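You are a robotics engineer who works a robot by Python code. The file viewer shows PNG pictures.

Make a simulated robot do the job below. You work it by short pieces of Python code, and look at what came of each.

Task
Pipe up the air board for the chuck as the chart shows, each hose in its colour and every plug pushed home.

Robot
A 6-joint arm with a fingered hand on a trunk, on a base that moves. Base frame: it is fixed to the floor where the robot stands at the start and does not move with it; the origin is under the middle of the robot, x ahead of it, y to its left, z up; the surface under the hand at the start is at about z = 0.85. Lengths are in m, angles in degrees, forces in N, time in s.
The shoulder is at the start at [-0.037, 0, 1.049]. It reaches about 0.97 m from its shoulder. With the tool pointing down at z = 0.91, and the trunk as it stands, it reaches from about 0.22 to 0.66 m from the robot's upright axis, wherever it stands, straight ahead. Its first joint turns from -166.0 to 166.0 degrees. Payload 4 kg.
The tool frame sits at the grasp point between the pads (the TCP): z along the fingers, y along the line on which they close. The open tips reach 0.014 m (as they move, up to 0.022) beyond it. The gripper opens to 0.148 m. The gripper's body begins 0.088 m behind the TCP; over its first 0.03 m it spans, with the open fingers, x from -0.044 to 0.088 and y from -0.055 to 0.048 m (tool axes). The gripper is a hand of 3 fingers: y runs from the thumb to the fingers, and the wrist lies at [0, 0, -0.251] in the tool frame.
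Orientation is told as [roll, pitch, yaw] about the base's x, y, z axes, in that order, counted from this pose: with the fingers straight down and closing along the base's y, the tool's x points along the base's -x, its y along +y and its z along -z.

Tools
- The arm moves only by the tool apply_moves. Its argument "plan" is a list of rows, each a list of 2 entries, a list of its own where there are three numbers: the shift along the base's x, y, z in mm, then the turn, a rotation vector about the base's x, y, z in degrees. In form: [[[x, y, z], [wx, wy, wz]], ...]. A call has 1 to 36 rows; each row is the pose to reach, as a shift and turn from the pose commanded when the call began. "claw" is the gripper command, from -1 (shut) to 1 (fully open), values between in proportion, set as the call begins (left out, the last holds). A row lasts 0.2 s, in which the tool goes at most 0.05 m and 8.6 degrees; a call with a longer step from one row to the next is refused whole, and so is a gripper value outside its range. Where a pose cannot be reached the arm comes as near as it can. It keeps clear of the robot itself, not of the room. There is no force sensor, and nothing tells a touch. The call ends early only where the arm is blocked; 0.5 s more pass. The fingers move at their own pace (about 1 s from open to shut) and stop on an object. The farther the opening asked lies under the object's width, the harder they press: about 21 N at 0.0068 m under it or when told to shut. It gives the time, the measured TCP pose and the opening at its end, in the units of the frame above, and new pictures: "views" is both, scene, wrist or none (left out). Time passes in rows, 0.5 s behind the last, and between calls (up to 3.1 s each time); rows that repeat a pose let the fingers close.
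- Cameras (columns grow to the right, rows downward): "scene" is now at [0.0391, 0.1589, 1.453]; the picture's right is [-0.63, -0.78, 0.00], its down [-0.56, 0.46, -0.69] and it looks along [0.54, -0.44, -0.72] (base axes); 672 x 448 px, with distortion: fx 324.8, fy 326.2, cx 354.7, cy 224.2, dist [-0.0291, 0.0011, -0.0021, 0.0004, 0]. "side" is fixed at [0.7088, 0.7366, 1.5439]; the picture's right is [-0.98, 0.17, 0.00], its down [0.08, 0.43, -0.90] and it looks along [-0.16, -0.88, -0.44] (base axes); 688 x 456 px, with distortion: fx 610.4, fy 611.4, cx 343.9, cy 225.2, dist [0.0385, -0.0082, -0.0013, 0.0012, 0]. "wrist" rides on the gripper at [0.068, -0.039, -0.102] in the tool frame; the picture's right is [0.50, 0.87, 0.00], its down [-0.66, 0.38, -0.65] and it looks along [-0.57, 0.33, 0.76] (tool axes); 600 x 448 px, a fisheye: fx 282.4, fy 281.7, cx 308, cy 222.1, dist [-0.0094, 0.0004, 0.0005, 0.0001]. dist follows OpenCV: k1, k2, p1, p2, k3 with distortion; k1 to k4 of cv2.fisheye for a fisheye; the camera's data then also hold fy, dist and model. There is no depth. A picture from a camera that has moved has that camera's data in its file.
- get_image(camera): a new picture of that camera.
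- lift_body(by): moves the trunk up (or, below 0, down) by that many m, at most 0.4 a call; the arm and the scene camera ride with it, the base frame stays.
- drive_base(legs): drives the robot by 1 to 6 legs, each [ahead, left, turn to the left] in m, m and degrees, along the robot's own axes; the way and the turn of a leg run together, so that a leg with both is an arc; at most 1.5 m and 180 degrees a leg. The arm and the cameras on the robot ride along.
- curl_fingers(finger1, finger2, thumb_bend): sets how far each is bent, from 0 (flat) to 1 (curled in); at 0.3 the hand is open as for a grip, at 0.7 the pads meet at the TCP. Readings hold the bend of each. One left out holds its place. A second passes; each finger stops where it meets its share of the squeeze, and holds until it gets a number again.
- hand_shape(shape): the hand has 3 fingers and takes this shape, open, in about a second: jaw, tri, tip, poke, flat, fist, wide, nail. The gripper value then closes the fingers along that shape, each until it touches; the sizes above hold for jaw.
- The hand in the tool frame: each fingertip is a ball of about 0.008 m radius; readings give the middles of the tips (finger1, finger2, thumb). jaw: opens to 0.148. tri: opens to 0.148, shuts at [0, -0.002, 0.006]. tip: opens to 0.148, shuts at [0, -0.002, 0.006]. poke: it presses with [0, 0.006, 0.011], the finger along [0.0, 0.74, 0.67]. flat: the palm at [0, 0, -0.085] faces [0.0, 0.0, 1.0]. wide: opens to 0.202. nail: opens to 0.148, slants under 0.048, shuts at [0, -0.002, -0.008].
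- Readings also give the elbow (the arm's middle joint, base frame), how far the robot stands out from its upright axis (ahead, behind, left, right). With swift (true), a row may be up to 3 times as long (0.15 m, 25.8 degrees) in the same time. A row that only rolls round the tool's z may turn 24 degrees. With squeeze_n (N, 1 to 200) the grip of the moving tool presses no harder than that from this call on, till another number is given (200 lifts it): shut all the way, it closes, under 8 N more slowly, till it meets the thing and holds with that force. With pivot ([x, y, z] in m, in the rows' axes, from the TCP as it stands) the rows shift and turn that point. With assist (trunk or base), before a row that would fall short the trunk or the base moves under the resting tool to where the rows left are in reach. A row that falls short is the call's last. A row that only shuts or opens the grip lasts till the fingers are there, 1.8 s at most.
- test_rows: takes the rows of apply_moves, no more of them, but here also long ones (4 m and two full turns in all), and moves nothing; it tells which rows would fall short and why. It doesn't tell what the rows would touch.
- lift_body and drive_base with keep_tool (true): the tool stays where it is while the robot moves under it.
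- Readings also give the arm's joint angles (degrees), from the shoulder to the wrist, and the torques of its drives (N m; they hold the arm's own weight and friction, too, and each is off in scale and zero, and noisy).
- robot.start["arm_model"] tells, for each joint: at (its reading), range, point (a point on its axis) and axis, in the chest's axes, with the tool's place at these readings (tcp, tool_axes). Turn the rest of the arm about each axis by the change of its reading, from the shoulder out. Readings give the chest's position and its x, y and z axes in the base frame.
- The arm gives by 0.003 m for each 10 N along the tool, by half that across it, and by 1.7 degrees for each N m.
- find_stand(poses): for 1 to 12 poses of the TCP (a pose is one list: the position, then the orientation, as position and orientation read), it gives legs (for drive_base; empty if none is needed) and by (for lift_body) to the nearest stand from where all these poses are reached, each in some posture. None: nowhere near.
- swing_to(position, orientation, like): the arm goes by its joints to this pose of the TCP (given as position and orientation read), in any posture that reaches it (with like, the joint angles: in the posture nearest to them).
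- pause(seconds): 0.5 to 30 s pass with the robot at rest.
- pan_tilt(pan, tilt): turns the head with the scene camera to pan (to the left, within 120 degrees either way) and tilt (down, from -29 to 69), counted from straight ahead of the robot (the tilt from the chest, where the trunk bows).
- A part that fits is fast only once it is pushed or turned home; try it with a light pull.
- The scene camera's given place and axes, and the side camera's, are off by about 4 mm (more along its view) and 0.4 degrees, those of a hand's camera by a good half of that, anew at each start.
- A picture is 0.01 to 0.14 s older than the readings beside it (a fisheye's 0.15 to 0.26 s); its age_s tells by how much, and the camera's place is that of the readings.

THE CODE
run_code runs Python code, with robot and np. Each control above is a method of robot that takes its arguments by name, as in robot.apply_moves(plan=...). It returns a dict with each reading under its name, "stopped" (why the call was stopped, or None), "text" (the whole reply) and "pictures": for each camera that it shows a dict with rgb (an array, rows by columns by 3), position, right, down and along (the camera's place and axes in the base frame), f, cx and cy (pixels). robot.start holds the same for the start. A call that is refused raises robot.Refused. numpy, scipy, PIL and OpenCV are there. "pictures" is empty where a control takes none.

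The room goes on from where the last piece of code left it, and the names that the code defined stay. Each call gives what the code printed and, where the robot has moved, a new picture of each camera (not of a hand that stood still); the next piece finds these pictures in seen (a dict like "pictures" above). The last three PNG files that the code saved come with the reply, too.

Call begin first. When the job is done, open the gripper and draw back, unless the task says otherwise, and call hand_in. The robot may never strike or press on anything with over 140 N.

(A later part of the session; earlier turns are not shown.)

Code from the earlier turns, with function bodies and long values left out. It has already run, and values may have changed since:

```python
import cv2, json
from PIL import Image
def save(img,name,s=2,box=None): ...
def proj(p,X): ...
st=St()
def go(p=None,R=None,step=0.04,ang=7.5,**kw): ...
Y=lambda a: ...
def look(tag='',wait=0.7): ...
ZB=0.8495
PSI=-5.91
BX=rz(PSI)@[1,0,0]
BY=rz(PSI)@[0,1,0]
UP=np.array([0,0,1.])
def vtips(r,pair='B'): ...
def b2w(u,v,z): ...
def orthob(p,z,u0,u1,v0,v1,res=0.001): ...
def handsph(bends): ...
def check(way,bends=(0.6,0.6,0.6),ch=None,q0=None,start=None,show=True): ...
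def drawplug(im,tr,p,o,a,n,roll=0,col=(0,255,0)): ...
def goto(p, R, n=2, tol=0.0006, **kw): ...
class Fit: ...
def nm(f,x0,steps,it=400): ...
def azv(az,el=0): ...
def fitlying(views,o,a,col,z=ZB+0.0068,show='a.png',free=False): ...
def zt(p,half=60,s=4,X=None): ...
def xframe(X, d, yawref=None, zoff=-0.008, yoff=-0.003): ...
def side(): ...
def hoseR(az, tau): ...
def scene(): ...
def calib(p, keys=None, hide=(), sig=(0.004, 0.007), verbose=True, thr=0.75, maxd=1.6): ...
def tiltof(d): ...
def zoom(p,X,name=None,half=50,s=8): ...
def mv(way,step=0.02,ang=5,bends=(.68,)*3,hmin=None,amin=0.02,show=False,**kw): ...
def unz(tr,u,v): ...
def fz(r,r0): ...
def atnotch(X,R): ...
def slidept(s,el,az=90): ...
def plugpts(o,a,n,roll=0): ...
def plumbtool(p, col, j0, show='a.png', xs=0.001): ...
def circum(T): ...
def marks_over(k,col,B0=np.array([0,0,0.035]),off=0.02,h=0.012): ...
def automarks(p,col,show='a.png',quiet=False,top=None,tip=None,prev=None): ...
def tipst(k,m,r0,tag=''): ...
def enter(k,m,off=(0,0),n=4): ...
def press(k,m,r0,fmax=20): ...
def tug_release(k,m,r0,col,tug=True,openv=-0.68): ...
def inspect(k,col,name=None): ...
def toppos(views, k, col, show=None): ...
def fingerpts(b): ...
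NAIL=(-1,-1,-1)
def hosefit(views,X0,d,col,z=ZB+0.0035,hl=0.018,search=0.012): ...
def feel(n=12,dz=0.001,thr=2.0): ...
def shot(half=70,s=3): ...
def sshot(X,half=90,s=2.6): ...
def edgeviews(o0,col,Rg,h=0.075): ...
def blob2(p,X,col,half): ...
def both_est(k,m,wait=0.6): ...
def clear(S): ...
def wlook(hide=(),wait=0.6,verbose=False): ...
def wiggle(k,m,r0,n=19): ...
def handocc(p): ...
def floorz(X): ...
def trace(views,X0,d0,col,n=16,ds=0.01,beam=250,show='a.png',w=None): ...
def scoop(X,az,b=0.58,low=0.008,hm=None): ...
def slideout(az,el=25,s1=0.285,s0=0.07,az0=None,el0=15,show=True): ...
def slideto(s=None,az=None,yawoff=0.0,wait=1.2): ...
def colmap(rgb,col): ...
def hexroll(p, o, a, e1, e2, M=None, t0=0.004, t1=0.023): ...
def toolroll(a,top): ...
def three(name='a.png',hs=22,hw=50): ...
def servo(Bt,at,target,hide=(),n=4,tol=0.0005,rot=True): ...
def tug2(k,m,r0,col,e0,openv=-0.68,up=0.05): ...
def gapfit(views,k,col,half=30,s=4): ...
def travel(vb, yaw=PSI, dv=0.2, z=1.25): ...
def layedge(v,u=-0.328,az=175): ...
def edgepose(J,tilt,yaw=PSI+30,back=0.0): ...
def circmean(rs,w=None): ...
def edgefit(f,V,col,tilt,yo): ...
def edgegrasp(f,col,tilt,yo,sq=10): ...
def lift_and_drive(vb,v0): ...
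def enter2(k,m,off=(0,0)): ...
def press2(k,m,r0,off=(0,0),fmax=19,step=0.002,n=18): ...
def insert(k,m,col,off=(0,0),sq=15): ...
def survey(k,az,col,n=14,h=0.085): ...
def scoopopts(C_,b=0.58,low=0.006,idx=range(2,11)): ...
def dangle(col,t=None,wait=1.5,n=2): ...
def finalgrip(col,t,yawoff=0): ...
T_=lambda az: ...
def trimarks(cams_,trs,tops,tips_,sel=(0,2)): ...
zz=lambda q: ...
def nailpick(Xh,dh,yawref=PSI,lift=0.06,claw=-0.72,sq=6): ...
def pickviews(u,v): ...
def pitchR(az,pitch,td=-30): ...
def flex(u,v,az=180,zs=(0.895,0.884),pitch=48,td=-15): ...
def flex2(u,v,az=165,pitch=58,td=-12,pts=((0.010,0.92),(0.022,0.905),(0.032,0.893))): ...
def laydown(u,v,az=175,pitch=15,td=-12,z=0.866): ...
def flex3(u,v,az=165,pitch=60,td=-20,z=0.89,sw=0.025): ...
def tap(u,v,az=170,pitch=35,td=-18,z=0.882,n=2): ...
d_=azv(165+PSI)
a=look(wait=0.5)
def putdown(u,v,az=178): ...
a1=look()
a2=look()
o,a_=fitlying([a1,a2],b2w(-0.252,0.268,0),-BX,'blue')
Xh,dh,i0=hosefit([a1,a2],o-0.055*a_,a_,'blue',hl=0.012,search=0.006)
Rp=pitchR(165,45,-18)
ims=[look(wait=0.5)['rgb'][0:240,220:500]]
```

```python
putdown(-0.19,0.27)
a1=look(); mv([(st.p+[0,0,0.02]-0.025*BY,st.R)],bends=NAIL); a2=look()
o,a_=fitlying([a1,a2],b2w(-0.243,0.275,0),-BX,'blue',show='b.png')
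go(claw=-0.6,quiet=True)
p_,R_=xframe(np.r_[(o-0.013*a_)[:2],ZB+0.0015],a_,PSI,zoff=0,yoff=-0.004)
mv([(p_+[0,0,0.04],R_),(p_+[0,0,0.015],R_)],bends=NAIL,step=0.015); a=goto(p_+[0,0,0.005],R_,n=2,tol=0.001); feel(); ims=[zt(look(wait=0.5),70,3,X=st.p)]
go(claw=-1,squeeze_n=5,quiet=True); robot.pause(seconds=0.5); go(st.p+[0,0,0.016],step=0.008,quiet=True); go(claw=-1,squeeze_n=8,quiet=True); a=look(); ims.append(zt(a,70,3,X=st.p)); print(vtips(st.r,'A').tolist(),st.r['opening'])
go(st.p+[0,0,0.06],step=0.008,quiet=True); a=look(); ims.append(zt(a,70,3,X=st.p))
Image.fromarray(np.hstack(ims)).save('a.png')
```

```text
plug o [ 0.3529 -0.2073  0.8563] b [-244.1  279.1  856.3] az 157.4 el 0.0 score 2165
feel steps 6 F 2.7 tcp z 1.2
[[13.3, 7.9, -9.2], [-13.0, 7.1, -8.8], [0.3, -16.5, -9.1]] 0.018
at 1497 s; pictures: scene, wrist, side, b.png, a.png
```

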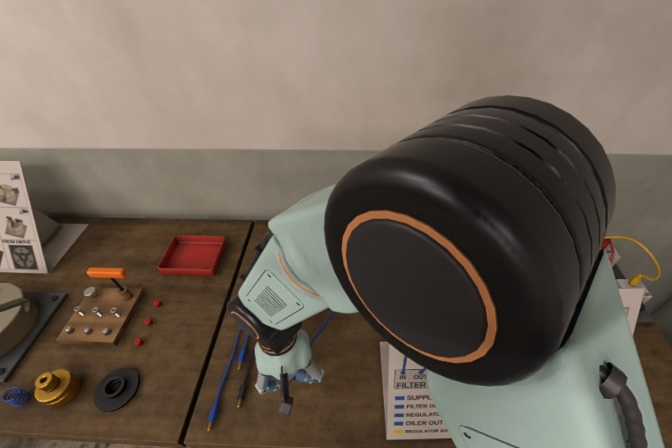

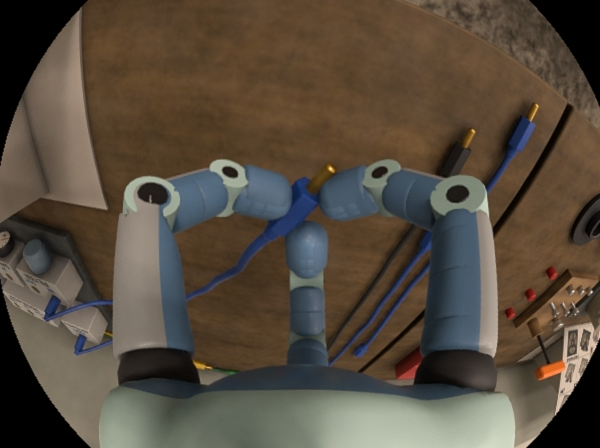

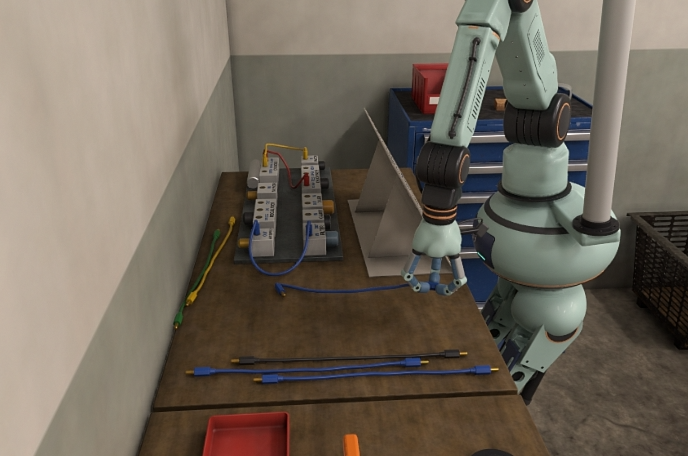

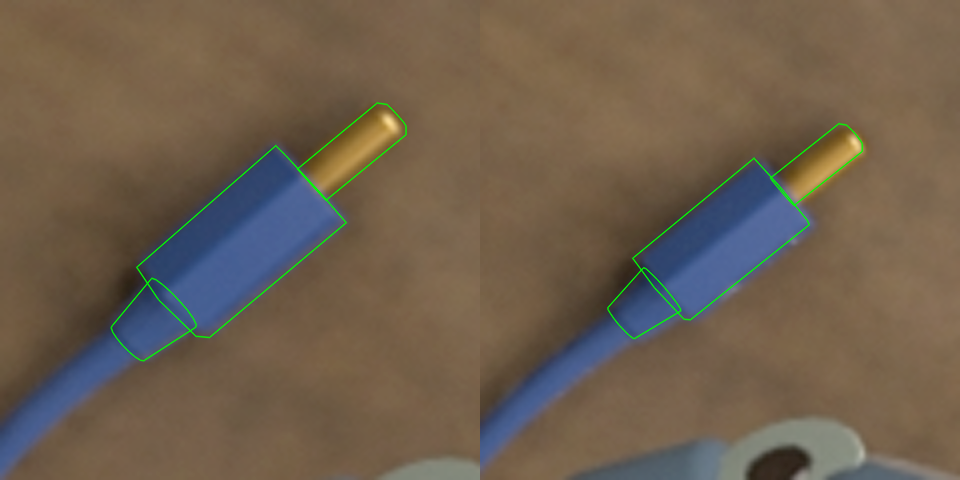

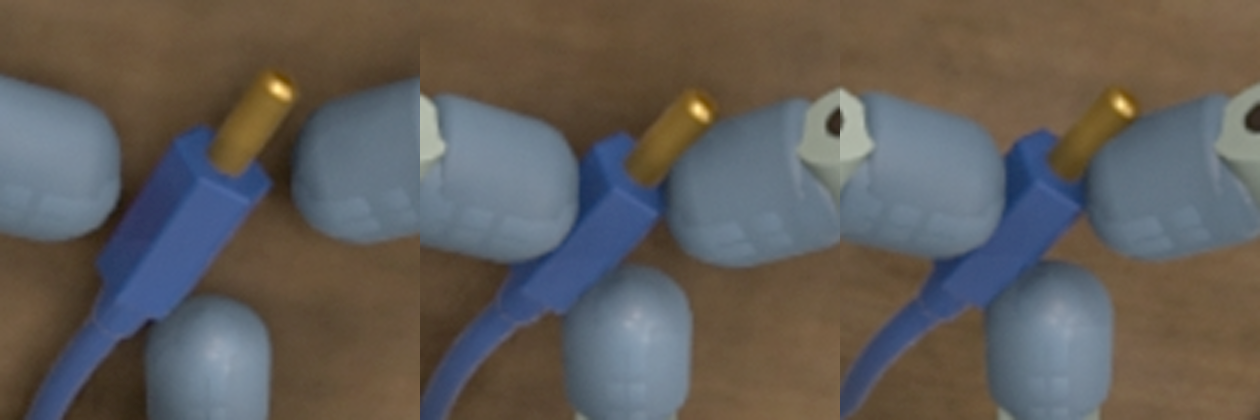

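```python
def rearR(azr,pitch): return pitchR(azr,pitch,180)   # tool -x points along azr, pitched down
for azr,u,v in ((-60,-0.12,0.33),(-100,-0.05,0.33),(-140,-0.10,0.33),(-180,-0.12,0.27),(-210,-0.12,0.24),(60,-0.15,0.22),(110,-0.15,0.22),(150,-0.15,0.24)):
    azs=np.linspace(-17,azr,5)[1:]
    way=[(b2w(u,v,0.95),rearR(a__,0)) for a__ in azs]+[(b2w(u,v,0.95),rearR(azr,60)),(b2w(u,v,0.895),rearR(azr,60))]
    print(azr,end=' '); check(way,bends=NAIL)
```

```text
-60 end [-20.  55.   0.  91.  66.  67. -59.] e 0.0000 marg [117.  63.  35.  98.  47. 113.] min|J6| 34 jump 10 arm {'chart': 36} hand {'bench': 11}
-100 end [-20.  49.   0. 109. 111.  51. -73.] e 0.0000 marg [117.  69.  35.  53.  61.  99.] min|J6| 27 jump 19 arm {'chart': -7} hand {'bench': 11}
-140 end [ -42.   46.    0.  130. -175.   60.  266.] e 0.0000 marg [117.  72.  14. -11.  55. -94.] min|J6| 5 jump 65 arm {'chart': 33} hand {'bench': 11}
-180 end [ -58.   47.    0.  126. -118.   62.  264.] e 0.0000 marg [105.  71.  18.  46.  53. -92.] min|J6| 26 jump 20 arm {} hand {'bench': 11}
-210 end [-60.  51.   0. 110. -82.  66. 253.] e 0.0000 marg [103.  67.  31.  82.  48. -81.] min|J6| 32 jump 12 arm {} hand {'bench': 11}
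60 end [ -42.   72.    0.   53.  -17.  110. -101.] e 0.0000 marg [119.  46.  31. 147.   2.  64.] min|J6| 32 jump 9 arm {'chart': 69} hand {'chart': 19, 'bench': 11}
110 end [ -56.   59.    0.   86.  -47.   84. -112.] e 0.0000 marg [107.  59.  30. 117.  28.  14.] min|J6| 32 jump 10 arm {'chart': 79} hand {'chart': 19, 'bench': 11}
150 end [ -63.   51.    0.  113.  -80.   67. -104.] e 0.0000 marg [100.  67.  30.  84.  47. -24.] min|J6| 32 jump 13 arm {} hand {'chart': 37, 'bench': 11}
at 1497 s; pictures: none, as the robot has not moved
```

```python
u_,v_=-0.14,0.33; azr=-48
mv([(b2w(-0.2,0.31,0.95),rearR(-30,0)),(b2w(u_,v_,0.96),rearR(azr,0)),(b2w(u_,v_,0.96),rearR(azr,62))],bends=NAIL,step=0.015,ang=5,show=True)
ims=[look(wait=0.5)['rgb'][120:340,150:400]]
for z in (0.92,0.90,0.889):
    mv([(b2w(u_,v_,z),rearR(azr,62))],bends=NAIL,step=0.01,hmin={'bench':0.002}); ims.append(look(wait=0.5)['rgb'][120:340,150:400])
save(np.hstack(ims),'a.png',1.5); print(vtips(st.r,'A').tolist())
```

```text
end [-21.  51.   0.  87.  57.  77. -54.] e 0.0000 marg [116.  67.  33. 107.  38. 118.] min|J6| 34 jump 8 arm {'chart': 65} hand {}
[[13.7, 5.8, -8.1], [-13.8, 6.5, -9.2], [0.0, -15.8, -8.2]]
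at 1506 s; pictures: scene, wrist, side, a.png
```

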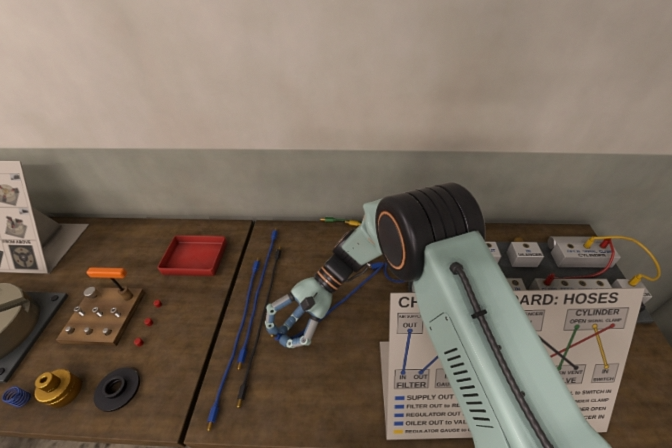

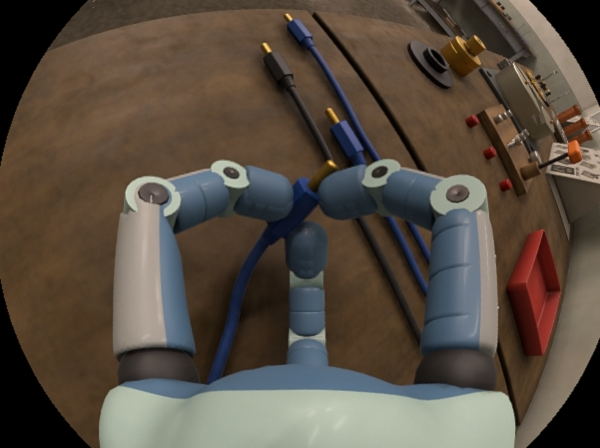

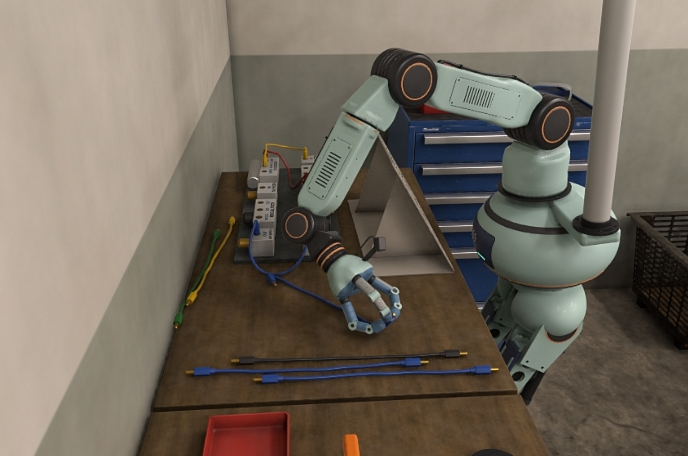

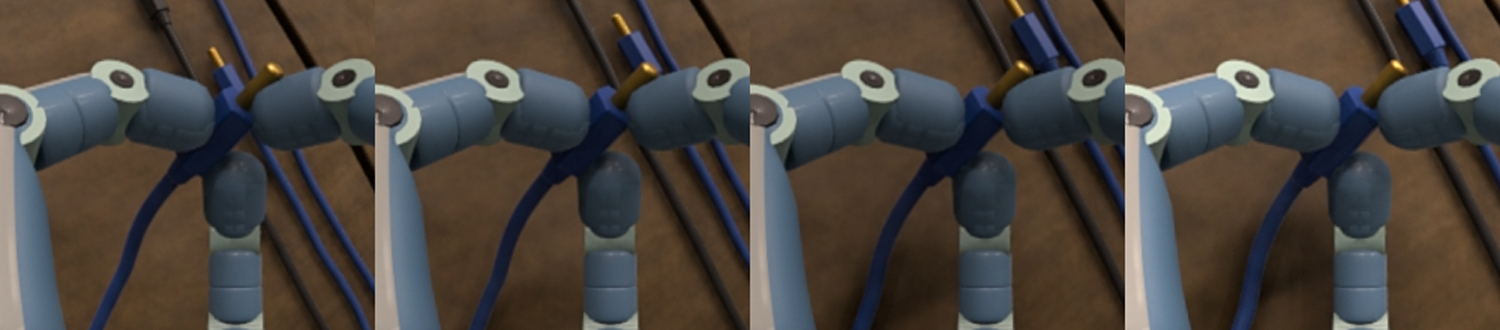

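```python
mv([(b2w(u_,v_,0.96),rearR(azr,62)),(b2w(u_,v_,0.98),rearR(azr,0)),(b2w(-0.12,0.29,1.08),rearR(-20,0))],bends=NAIL,step=0.015,ang=5)
a=look(wait=1.0); Image.fromarray(np.hstack([zt(a,70,3,X=st.p),sshot(st.p+0.03*BX,half=60,s=3.5)])).save('a.png')
```

```text
at 1514 s; pictures: scene, wrist, side, a.png
```

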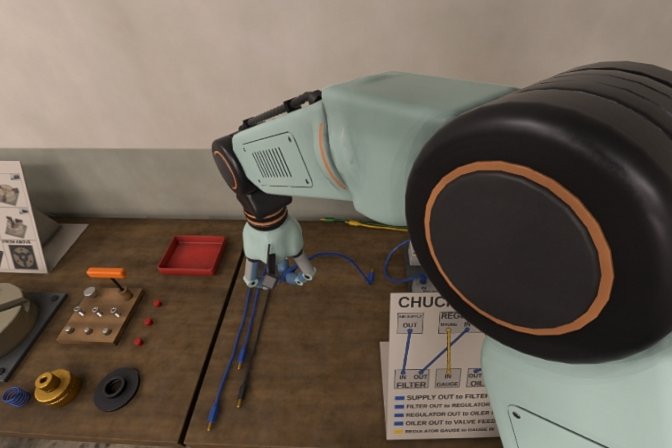

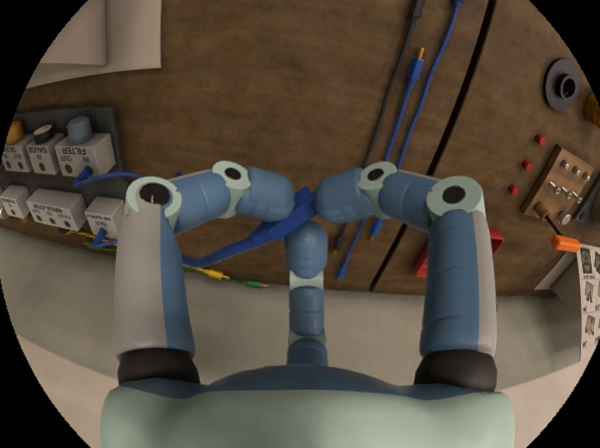

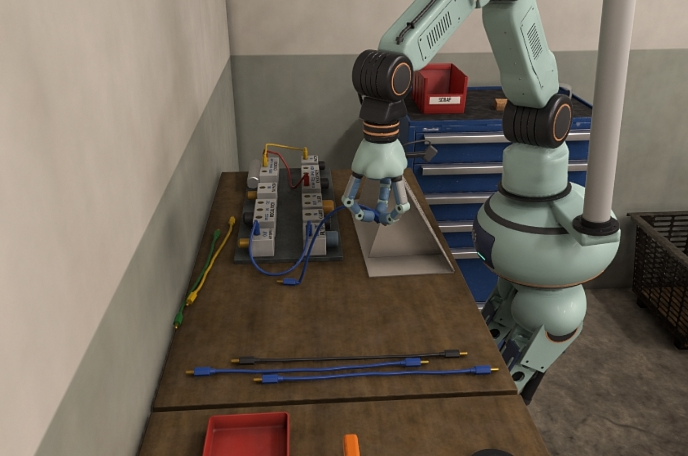

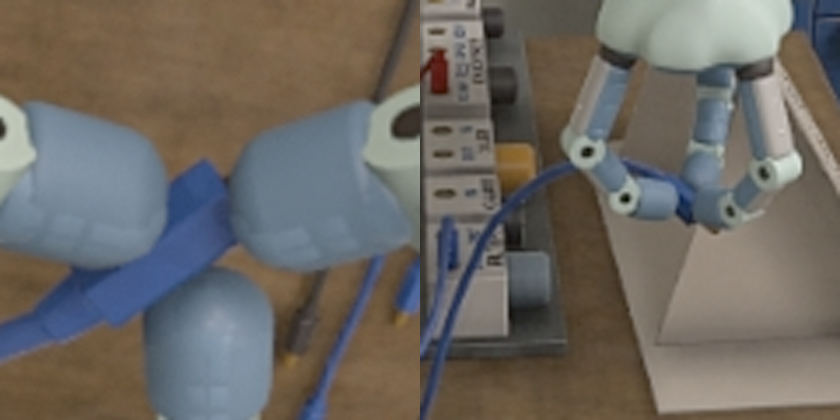

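```python
def fitfree(views,a,x0,col,show='a.png',steps=(0.002,0.002,0.002,8,8,15)):
    # plug pose in the tool frame: middle of the hex, azimuth of the lean, lean from tool z, roll
    tp,tR=a['tp'],a['tR']; X=tp+tR@np.array(x0[:3])
    Fs=[(Fit(p,X,col,wstem=0.5,half=60 if p['model']=='fisheye' else 25,sc=4 if p['model']=='fisheye' else 8,mask=p['model']=='fisheye'),1 if p['model']=='fisheye' else 4) for p in views]
    for F_,w in Fs:
        if F_.p['model']!='fisheye':
            M=np.zeros(F_.Lb.shape,np.uint8); H=handsph(NAIL if st.r['shape']=='nail' else st.r['bend']); u0,v0,sc=F_.tr; dp=np.linalg.norm(X-F_.p['position'])
            for s in H:
                Xs=tp+tR@s[:3]; d=np.linalg.norm(Xs-F_.p['position']); q=(proj(F_.p,Xs)[0]-[u0,v0]+.5)*sc-.5
                if d<dp+0.004: cv2.circle(M,(int(q[0]),int(q[1])),int((s[3]+0.001)/d*F_.p['f']*sc),1,-1)
            F_.Lb[M>0]=0; F_.Ls[M>0]=0
    def pose(x):
        ax=np.array([np.sin(np.radians(x[4]))*np.cos(np.radians(x[3])),np.sin(np.radians(x[4]))*np.sin(np.radians(x[3])),np.cos(np.radians(x[4]))])
        return tp+tR@(x[:3]+0.013*ax),tR@ax,tR[:,1],x[5]
    best=None
    for ro in (0,30):
        x=np.array(x0,float); x[5]+=ro; x,s_=nm(lambda x:-sum(w*F_.score(*pose(x)) for F_,w in Fs),x,list(steps),it=500)
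        if best is None or s_>best[1]: best=(x,s_)
    x=best[0]; ims=[]
    for p in views:
        hf=60 if p['model']=='fisheye' else 25; im,tr=zoom(p,X,half=hf,s=210/hf); ims.append(drawplug(im,tr,p,*pose(x))[:419,:419])
    if show: Image.fromarray(np.hstack(ims)).save(show)
    print('mid',(x[:3]*1000).round(1),'lean %.0f toward %.0f'%(x[4],x[3]),'score %.0f'%best[1]); return x
a=look(); s_=side(); c_=calib(scene(),sig=(0.005,0.01),thr=0.6,verbose=False); print(vtips(st.r,'A').tolist(),st.r['opening'])
xp=fitfree([a,s_,c_],a,[0,-0.003,-0.006,15,55,0],'blue')
Image.fromarray(orthob(a,ZB,-0.34,0.0,0.36,0.56,res=0.0006)).save('b.png')
```

```text
[[10.9, 6.9, -9.0], [-13.0, 7.1, -9.5], [-0.4, -15.1, -9.6]] 0.0136
mid [-6.1 -4.1 -4.9] lean 79 toward 28 score 653
at 1517 s; pictures: scene, wrist, side, a.png, b.png
```

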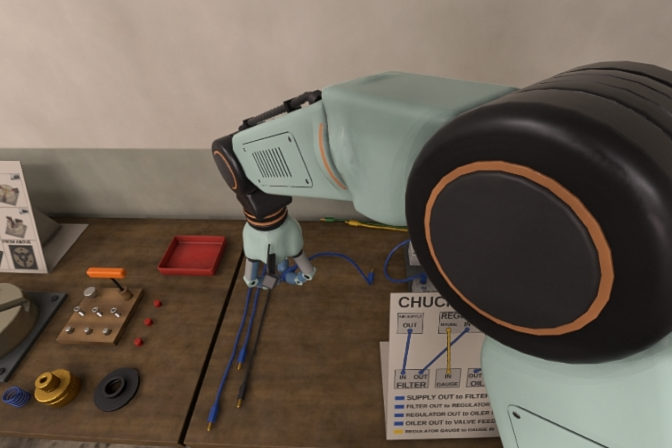

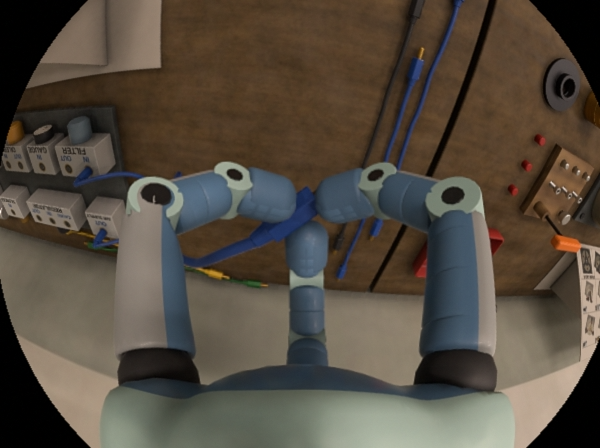

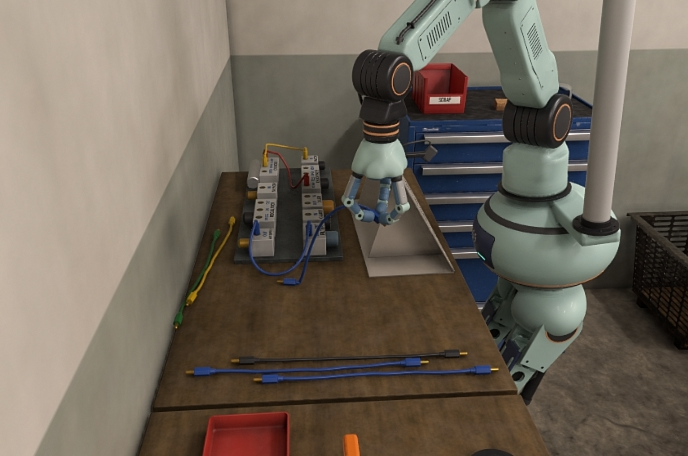

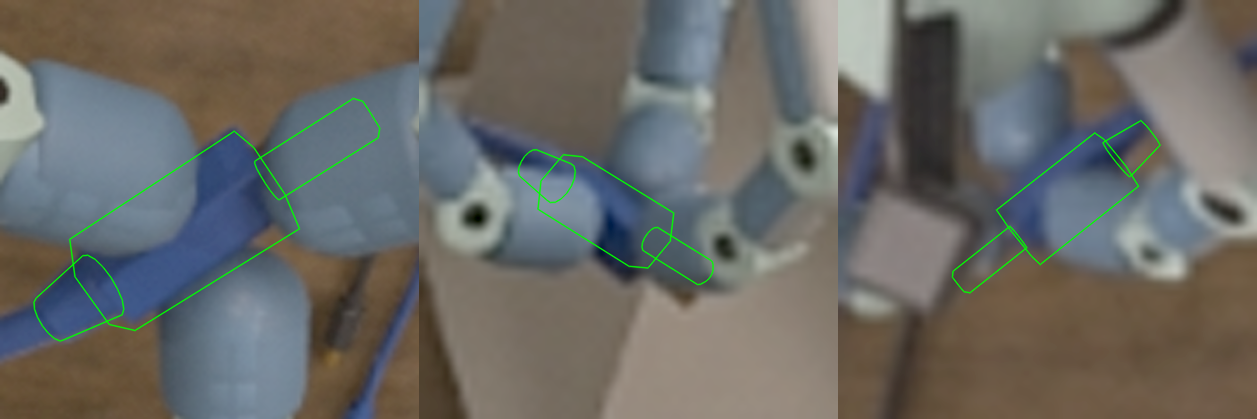

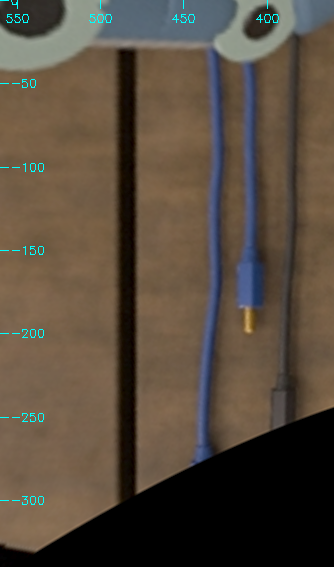

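```python
Re=hoseR(185,0)
mv([(b2w(-0.19,0.28,0.93),Re),(b2w(-0.19,0.28,0.86),Re)],bends=NAIL,step=0.012,ang=6); go(claw=-0.55,quiet=True); robot.pause(seconds=0.8); go(st.p+[0,0,0.05],step=0.012,quiet=True)
go(claw=-0.65,quiet=True); mv([(st.p+0.04*BX,st.R)],bends=NAIL)
a1=look(); mv([(st.p+[0,0,0.02]-0.025*BY,st.R)],bends=NAIL); a2=look()
Image.fromarray(orthob(a2,ZB+0.005,-0.30,0.0,0.15,0.4,res=0.0006)).save('b.png')
o,a_=fitlying([a1,a2],b2w(-0.197,0.283,0),azv(160+PSI),'blue')
```

```text
plug o [ 0.3965 -0.179   0.8563] b [-203.7  311.7  856.3] az 153.9 el 0.0 score 1763
at 1530 s; pictures: scene, wrist, side, b.png, a.png
```

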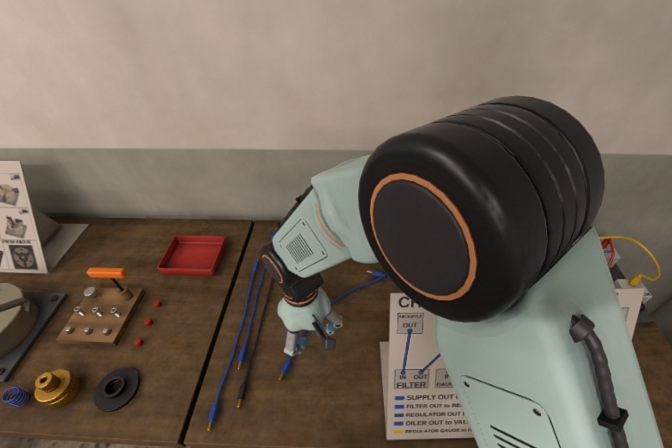

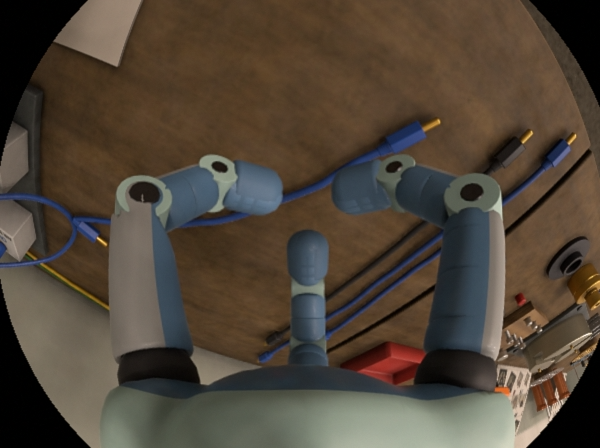

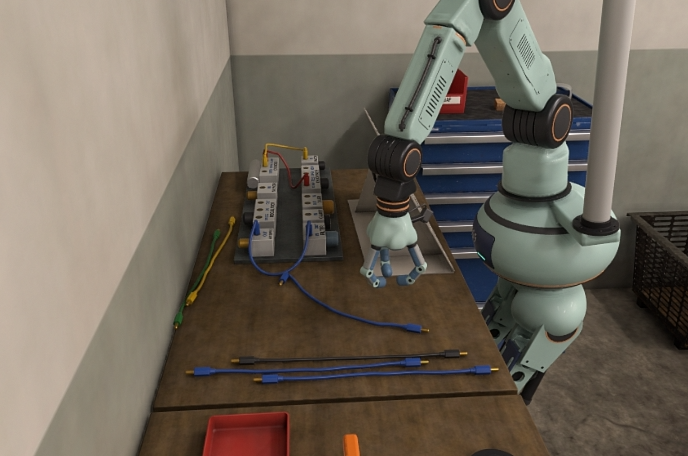

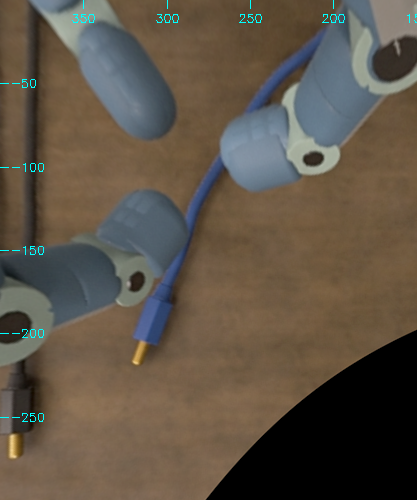

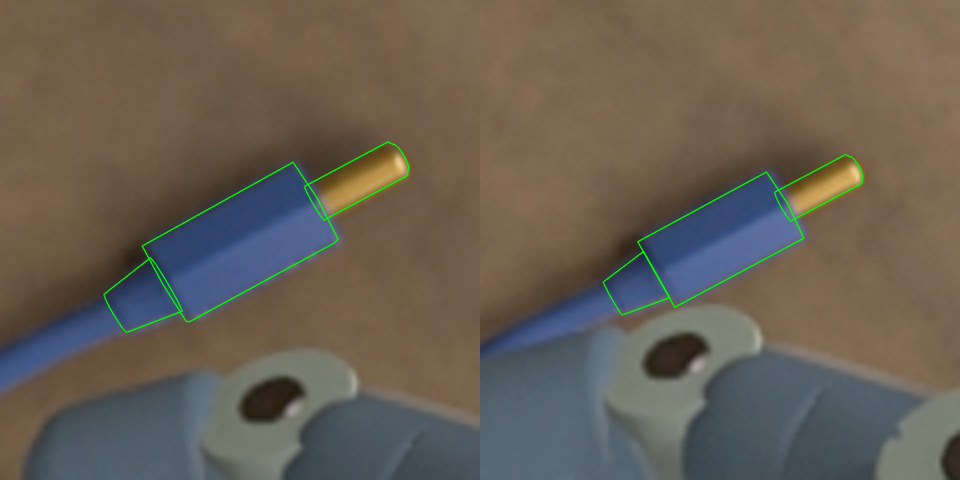

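```python
Xh,dh,i0=hosefit([a1,a2],o-0.060*a_,a_,'blue',hl=0.012,search=0.006)
im0=nailpick(Xh,dh,lift=0.06,sq=12)
Rp=pitchR(175,54,-30); ims=[look(wait=0.5)['rgb'][0:240,220:500]]
mv([(b2w(-0.18,0.29,0.94),Rp)],bends=NAIL,step=0.015,ang=6)
for z in (0.895,0.8815):
    mv([(b2w(-0.18,0.29,z),Rp)],bends=NAIL,step=0.01,hmin={'bench':0.002},show=True); ims.append(look(wait=0.5)['rgb'][0:240,220:500])
mv([(b2w(-0.18,0.29,0.94),Rp)],bends=NAIL,step=0.012); ims.append(look(wait=0.5)['rgb'][0:240,220:500])
save(np.hstack(ims),'a.png',1.2)
```

```text
hose b [-147.3  291.2  853. ] score 111
feel steps 6 F 2.8 tcp z 0.3
[[8.7, 6.0, -8.5], [-6.4, 6.1, -8.4], [-0.4, -10.0, -8.4]] 0.0037
end [ -67.   45.    0.  125. -101.   57.  109.] e 0.0000 marg [97. 73. 21. 63. 58. 63.] min|J6| 57 jump 4 arm {} hand {'bench': 23}
end [ -67.   47.    0.  124. -102.   57.  111.] e 0.0000 marg [97. 71. 23. 62. 58. 61.] min|J6| 57 jump 0 arm {} hand {'bench': 10}
at 1555 s; pictures: scene, wrist, side, a.png
```

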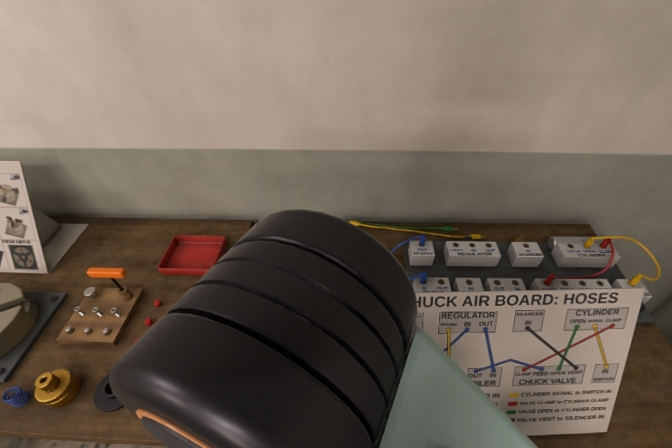

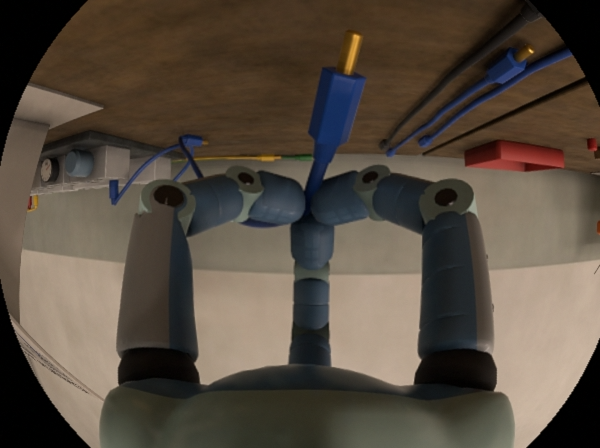

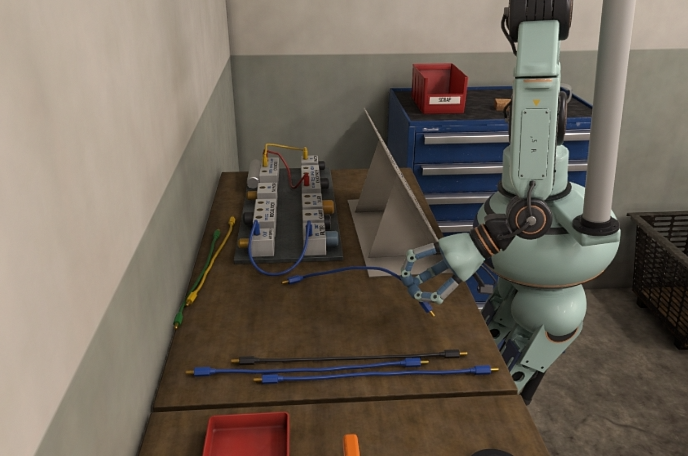

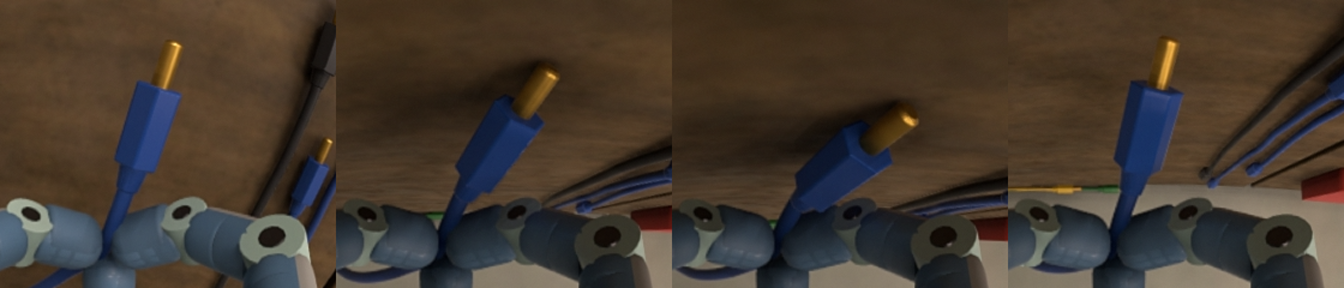

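```python
ims=[]; d_=azv(175+PSI); lat=np.cross(UP,d_); P0=b2w(-0.18,0.29,0.8755)
mv([(b2w(-0.18,0.29,0.915),Rp),(P0-0.03*lat,Rp)],bends=NAIL,step=0.012,hmin={'bench':0.002},show=True); ims.append(look(wait=0.5)['rgb'][0:240,180:460])
mv([(P0-0.06*lat,Rp)],bends=NAIL,step=0.012,hmin={'bench':0.002}); ims.append(look(wait=0.5)['rgb'][0:240,180:460])
mv([(P0+0.01*lat,Rp)],bends=NAIL,step=0.012,hmin={'bench':0.002}); ims.append(look(wait=0.5)['rgb'][0:240,180:460])
mv([(b2w(-0.18,0.29,0.94),Rp)],bends=NAIL,step=0.012); ims.append(look(wait=0.5)['rgb'][0:240,180:460])
save(np.hstack(ims),'a.png',1.2)
```

```text
end [-68.  50.   0. 118. -99.  57. 106.] e 0.0000 marg [96. 68. 21. 64. 58. 65.] min|J6| 57 jump 4 arm {} hand {'bench': 4}
at 1563 s; pictures: scene, wrist, side, a.png
```

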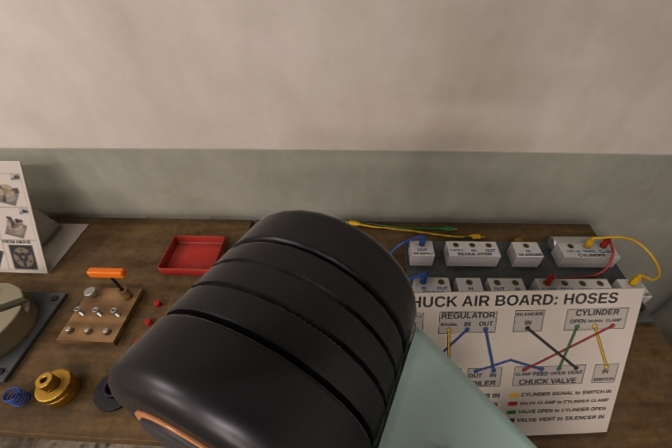

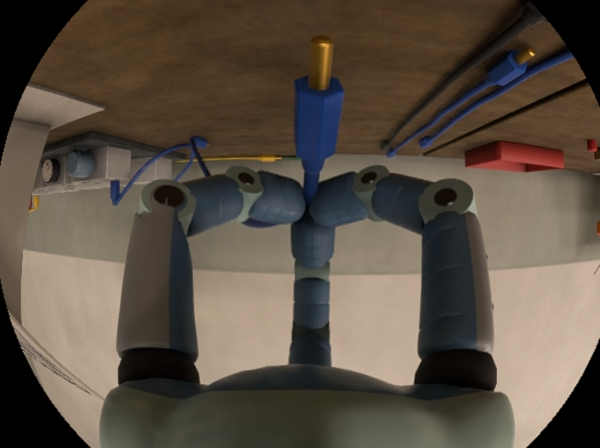

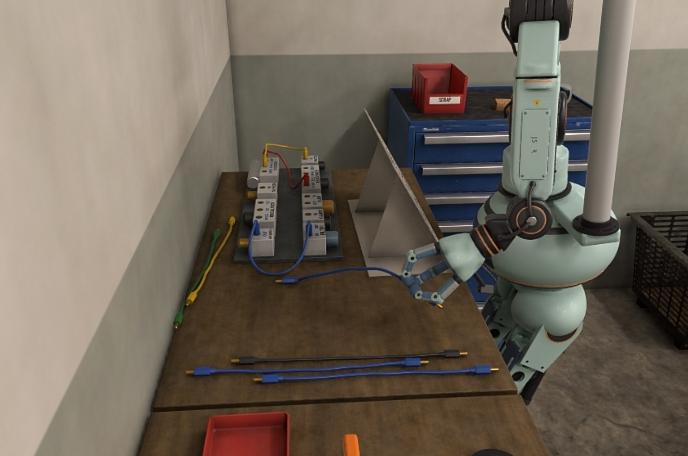

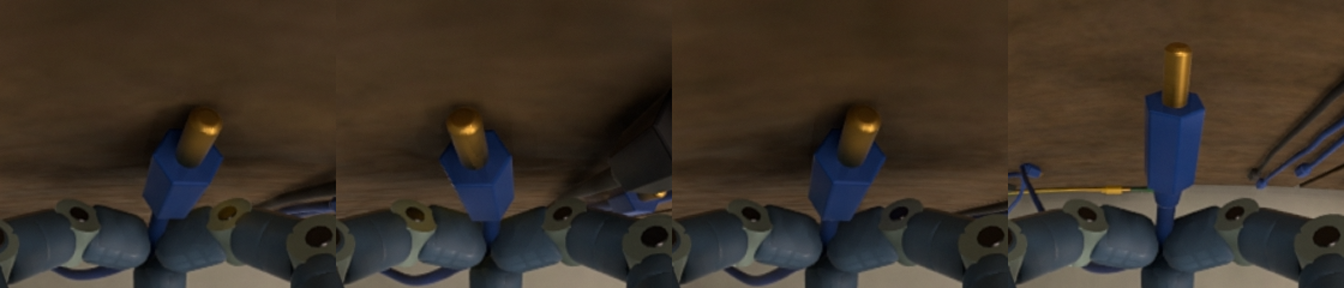

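```python
ims=[]; Rp=pitchR(165,45,-30)
mv([(b2w(-0.22,0.31,0.93),Rp),(b2w(-0.245,0.31,0.875),Rp)],bends=NAIL,step=0.012,hmin={'bench':0.002},show=True); ims.append(look(wait=0.5)['rgb'][0:240,180:460])
mv([(b2w(-0.295,0.31,0.875),Rp)],bends=NAIL,step=0.02,hmin={'bench':0.002},show=True); ims.append(look(wait=0.5)['rgb'][0:240,180:460])
mv([(b2w(-0.295,0.31,0.94),Rp),(b2w(-0.22,0.31,0.94),Rp)],bends=NAIL,step=0.015); ims.append(look(wait=0.5)['rgb'][0:240,180:460])
save(np.hstack(ims),'a.png',1.2)
```

```text
end [-74.  46.   0. 118. -79.  52. 102.] e 0.0000 marg [90. 72. 23. 74. 60. 70.] min|J6| 52 jump 7 arm {} hand {'bench': 12}
end [-80.  46.   0. 120. -74.  53. 105.] e 0.0000 marg [84. 72. 27. 87. 62. 67.] min|J6| 52 jump 3 arm {} hand {'bench': 12}
at 1571 s; pictures: scene, wrist, side, a.png
```

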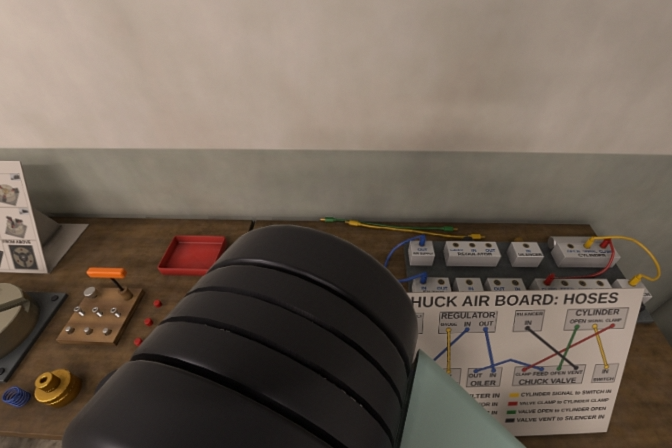

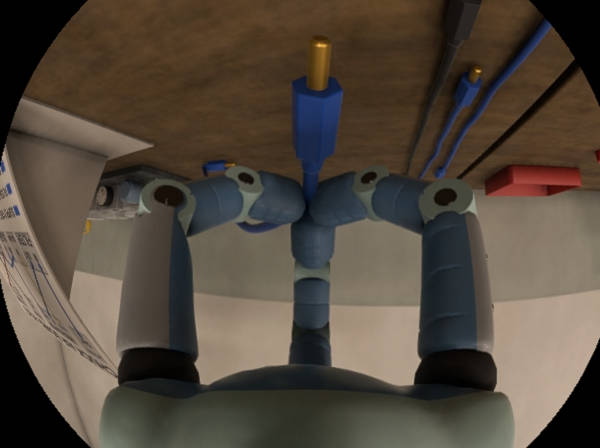

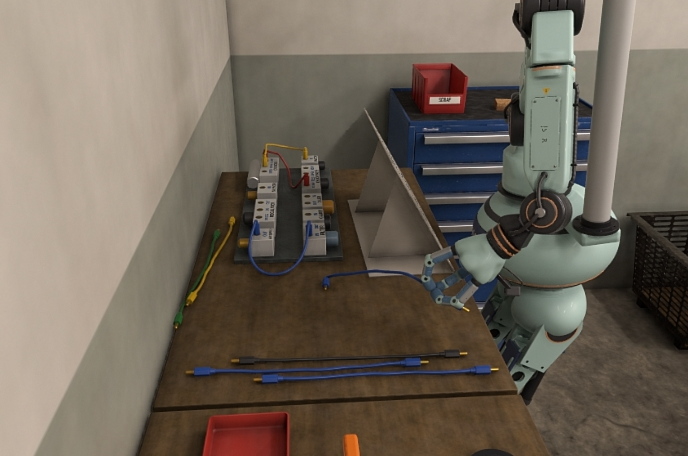

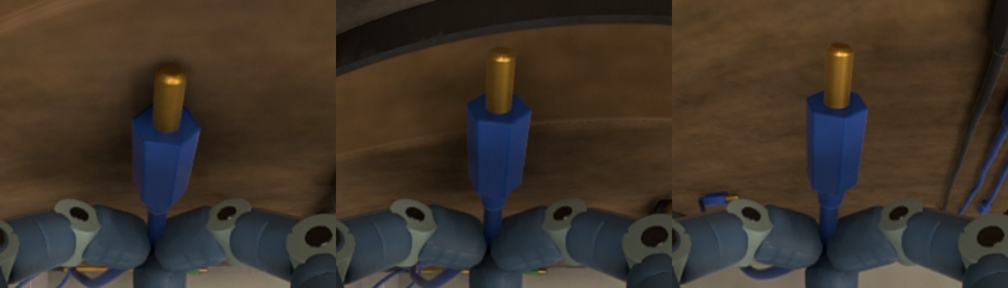

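```python
go(claw=-1,squeeze_n=8,quiet=True)
def turnround(v=0.26,u0=-0.13,u1=0.06):
    way=[(b2w(-0.18,v+0.02,1.0),hoseR(180,0)),(b2w(u0,v+0.01,1.22),hoseR(180,0)),(b2w(u0,v+0.01,1.23),hoseR(120,0)),(b2w(u0,v+0.01,1.23),hoseR(60,0)),(b2w(u0,v,1.22),hoseR(-5,0))]
    mv(way,bends=NAIL,step=0.018,ang=6,show=True); robot.pause(seconds=1.5)
    Re=hoseR(-5,0)
    mv([(b2w(u0+0.02,v,1.13),Re),(b2w(u0+0.10,v,1.03),Re),(b2w(u1,v,0.92),Re),(b2w(u1+0.005,v,0.857),Re)],bends=NAIL,step=0.014,show=True)
    go(claw=-0.65,quiet=True); robot.pause(seconds=0.5); go(st.p+[0,0,0.06],step=0.012,quiet=True)
    mv([(b2w(-0.02,v,1.0),hoseR(60,0)),(b2w(-0.1,v,1.0),hoseR(120,0)),(b2w(-0.15,v,0.97),hoseR(180,0))],bends=NAIL,step=0.03,ang=8)
turnround(); a1=look()
Image.fromarray(np.hstack([orthob(p,ZB+0.005,-0.34,0.2,0.1,0.42,res=0.001) for p in (a1,side())])).save('a.png')
```

```text
end [-40.  14.   0.  82.  -4.  79. 137.] e 0.0000 marg [95. 84. 25. 90. 33. 35.] min|J6| 31 jump 16 arm {} hand {}
end [-27.  61.   0.  59.  -3.  55. 125.] e 0.0000 marg [124.  57.  57. 160.  39.  35.] min|J6| 55 jump 5 arm {'chart': 75} hand {'bench': 7}
at 1601 s; pictures: scene, wrist, side, a.png
```

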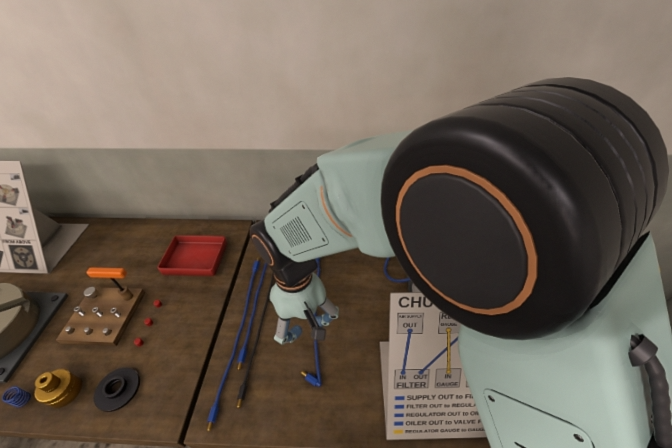

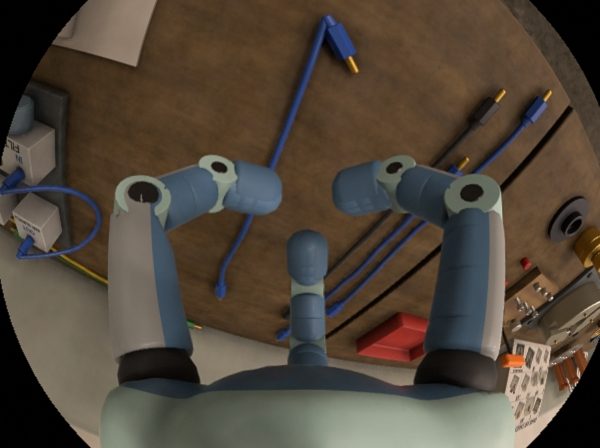

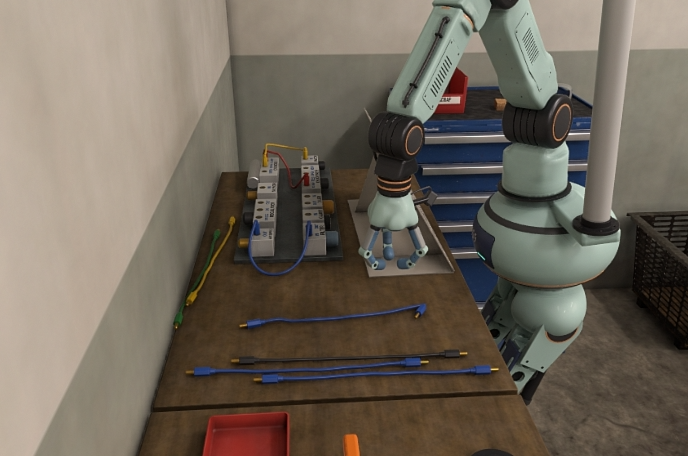

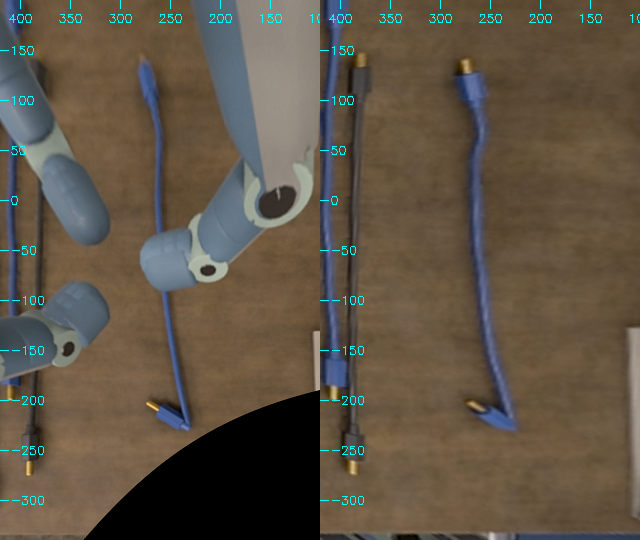

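```python
mv([(b2w(-0.165,0.25,0.92),Y(PSI))],bends=NAIL); a2=look()
Xh,dh,i0=hosefit([a1,a2],b2w(-0.178,0.243,0),azv(12+PSI),'blue',hl=0.015,search=0.008)
mv([(b2w(-0.175,0.25,0.94),Y(-66)),(b2w(-0.175,0.25,0.94),Y(-126)),(b2w(-0.177,0.245,0.92),Y(-175))],bends=NAIL,ang=8,show=True)
im0=nailpick(Xh,dh,yawref=-175,lift=0.08,sq=6)
def layedge(v,u=-0.328,az=175):
    Re=hoseR(az,0)
    mv([(b2w(u,v,0.935),Re),(b2w(u,v,0.87),Re)],bends=NAIL,step=0.012,show=True); robot.pause(seconds=0.5)
    goto(b2w(u,v,0.858),Re,n=1); go(claw=-0.6,quiet=True); robot.pause(seconds=0.5); go(st.p+[0,0,0.05],step=0.01,quiet=True)
    robot.hand_shape(shape='jaw'); go(claw=-0.5,quiet=True)
    if abs(az)<90: mv([(st.p+[0,0,0.01],hoseR(a__,0)) for a__ in (60,120,180)],bends=(.6,)*3,ang=8)
save(im0,'b.png',1)
check([(b2w(-0.328,0.29,0.935),hoseR(5,0)),(b2w(-0.328,0.29,0.858),hoseR(5,0))],bends=NAIL)
```

```text
hose b [-178.   242.9  853. ] score 148
end [-40.  29.   0. 114.  -7.  32. 126.] e 0.0000 marg [123.  88.  33. 157.  80.  46.] min|J6| 32 jump 6 arm {} hand {}
feel steps 5 F 2.7 tcp z 0.0
[[9.8, 6.0, -6.7], [-9.9, 6.7, -7.5], [0.5, -10.6, -6.6]] 0.0035
end [-59.  34.   0. 126. -16.  18. 161.] e 0.0000 marg [104.  84.  21. 148.  83.  11.] min|J6| 18 jump 5 arm {} hand {'bench': 8}
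at 1625 s; pictures: scene, wrist, side, b.png
```

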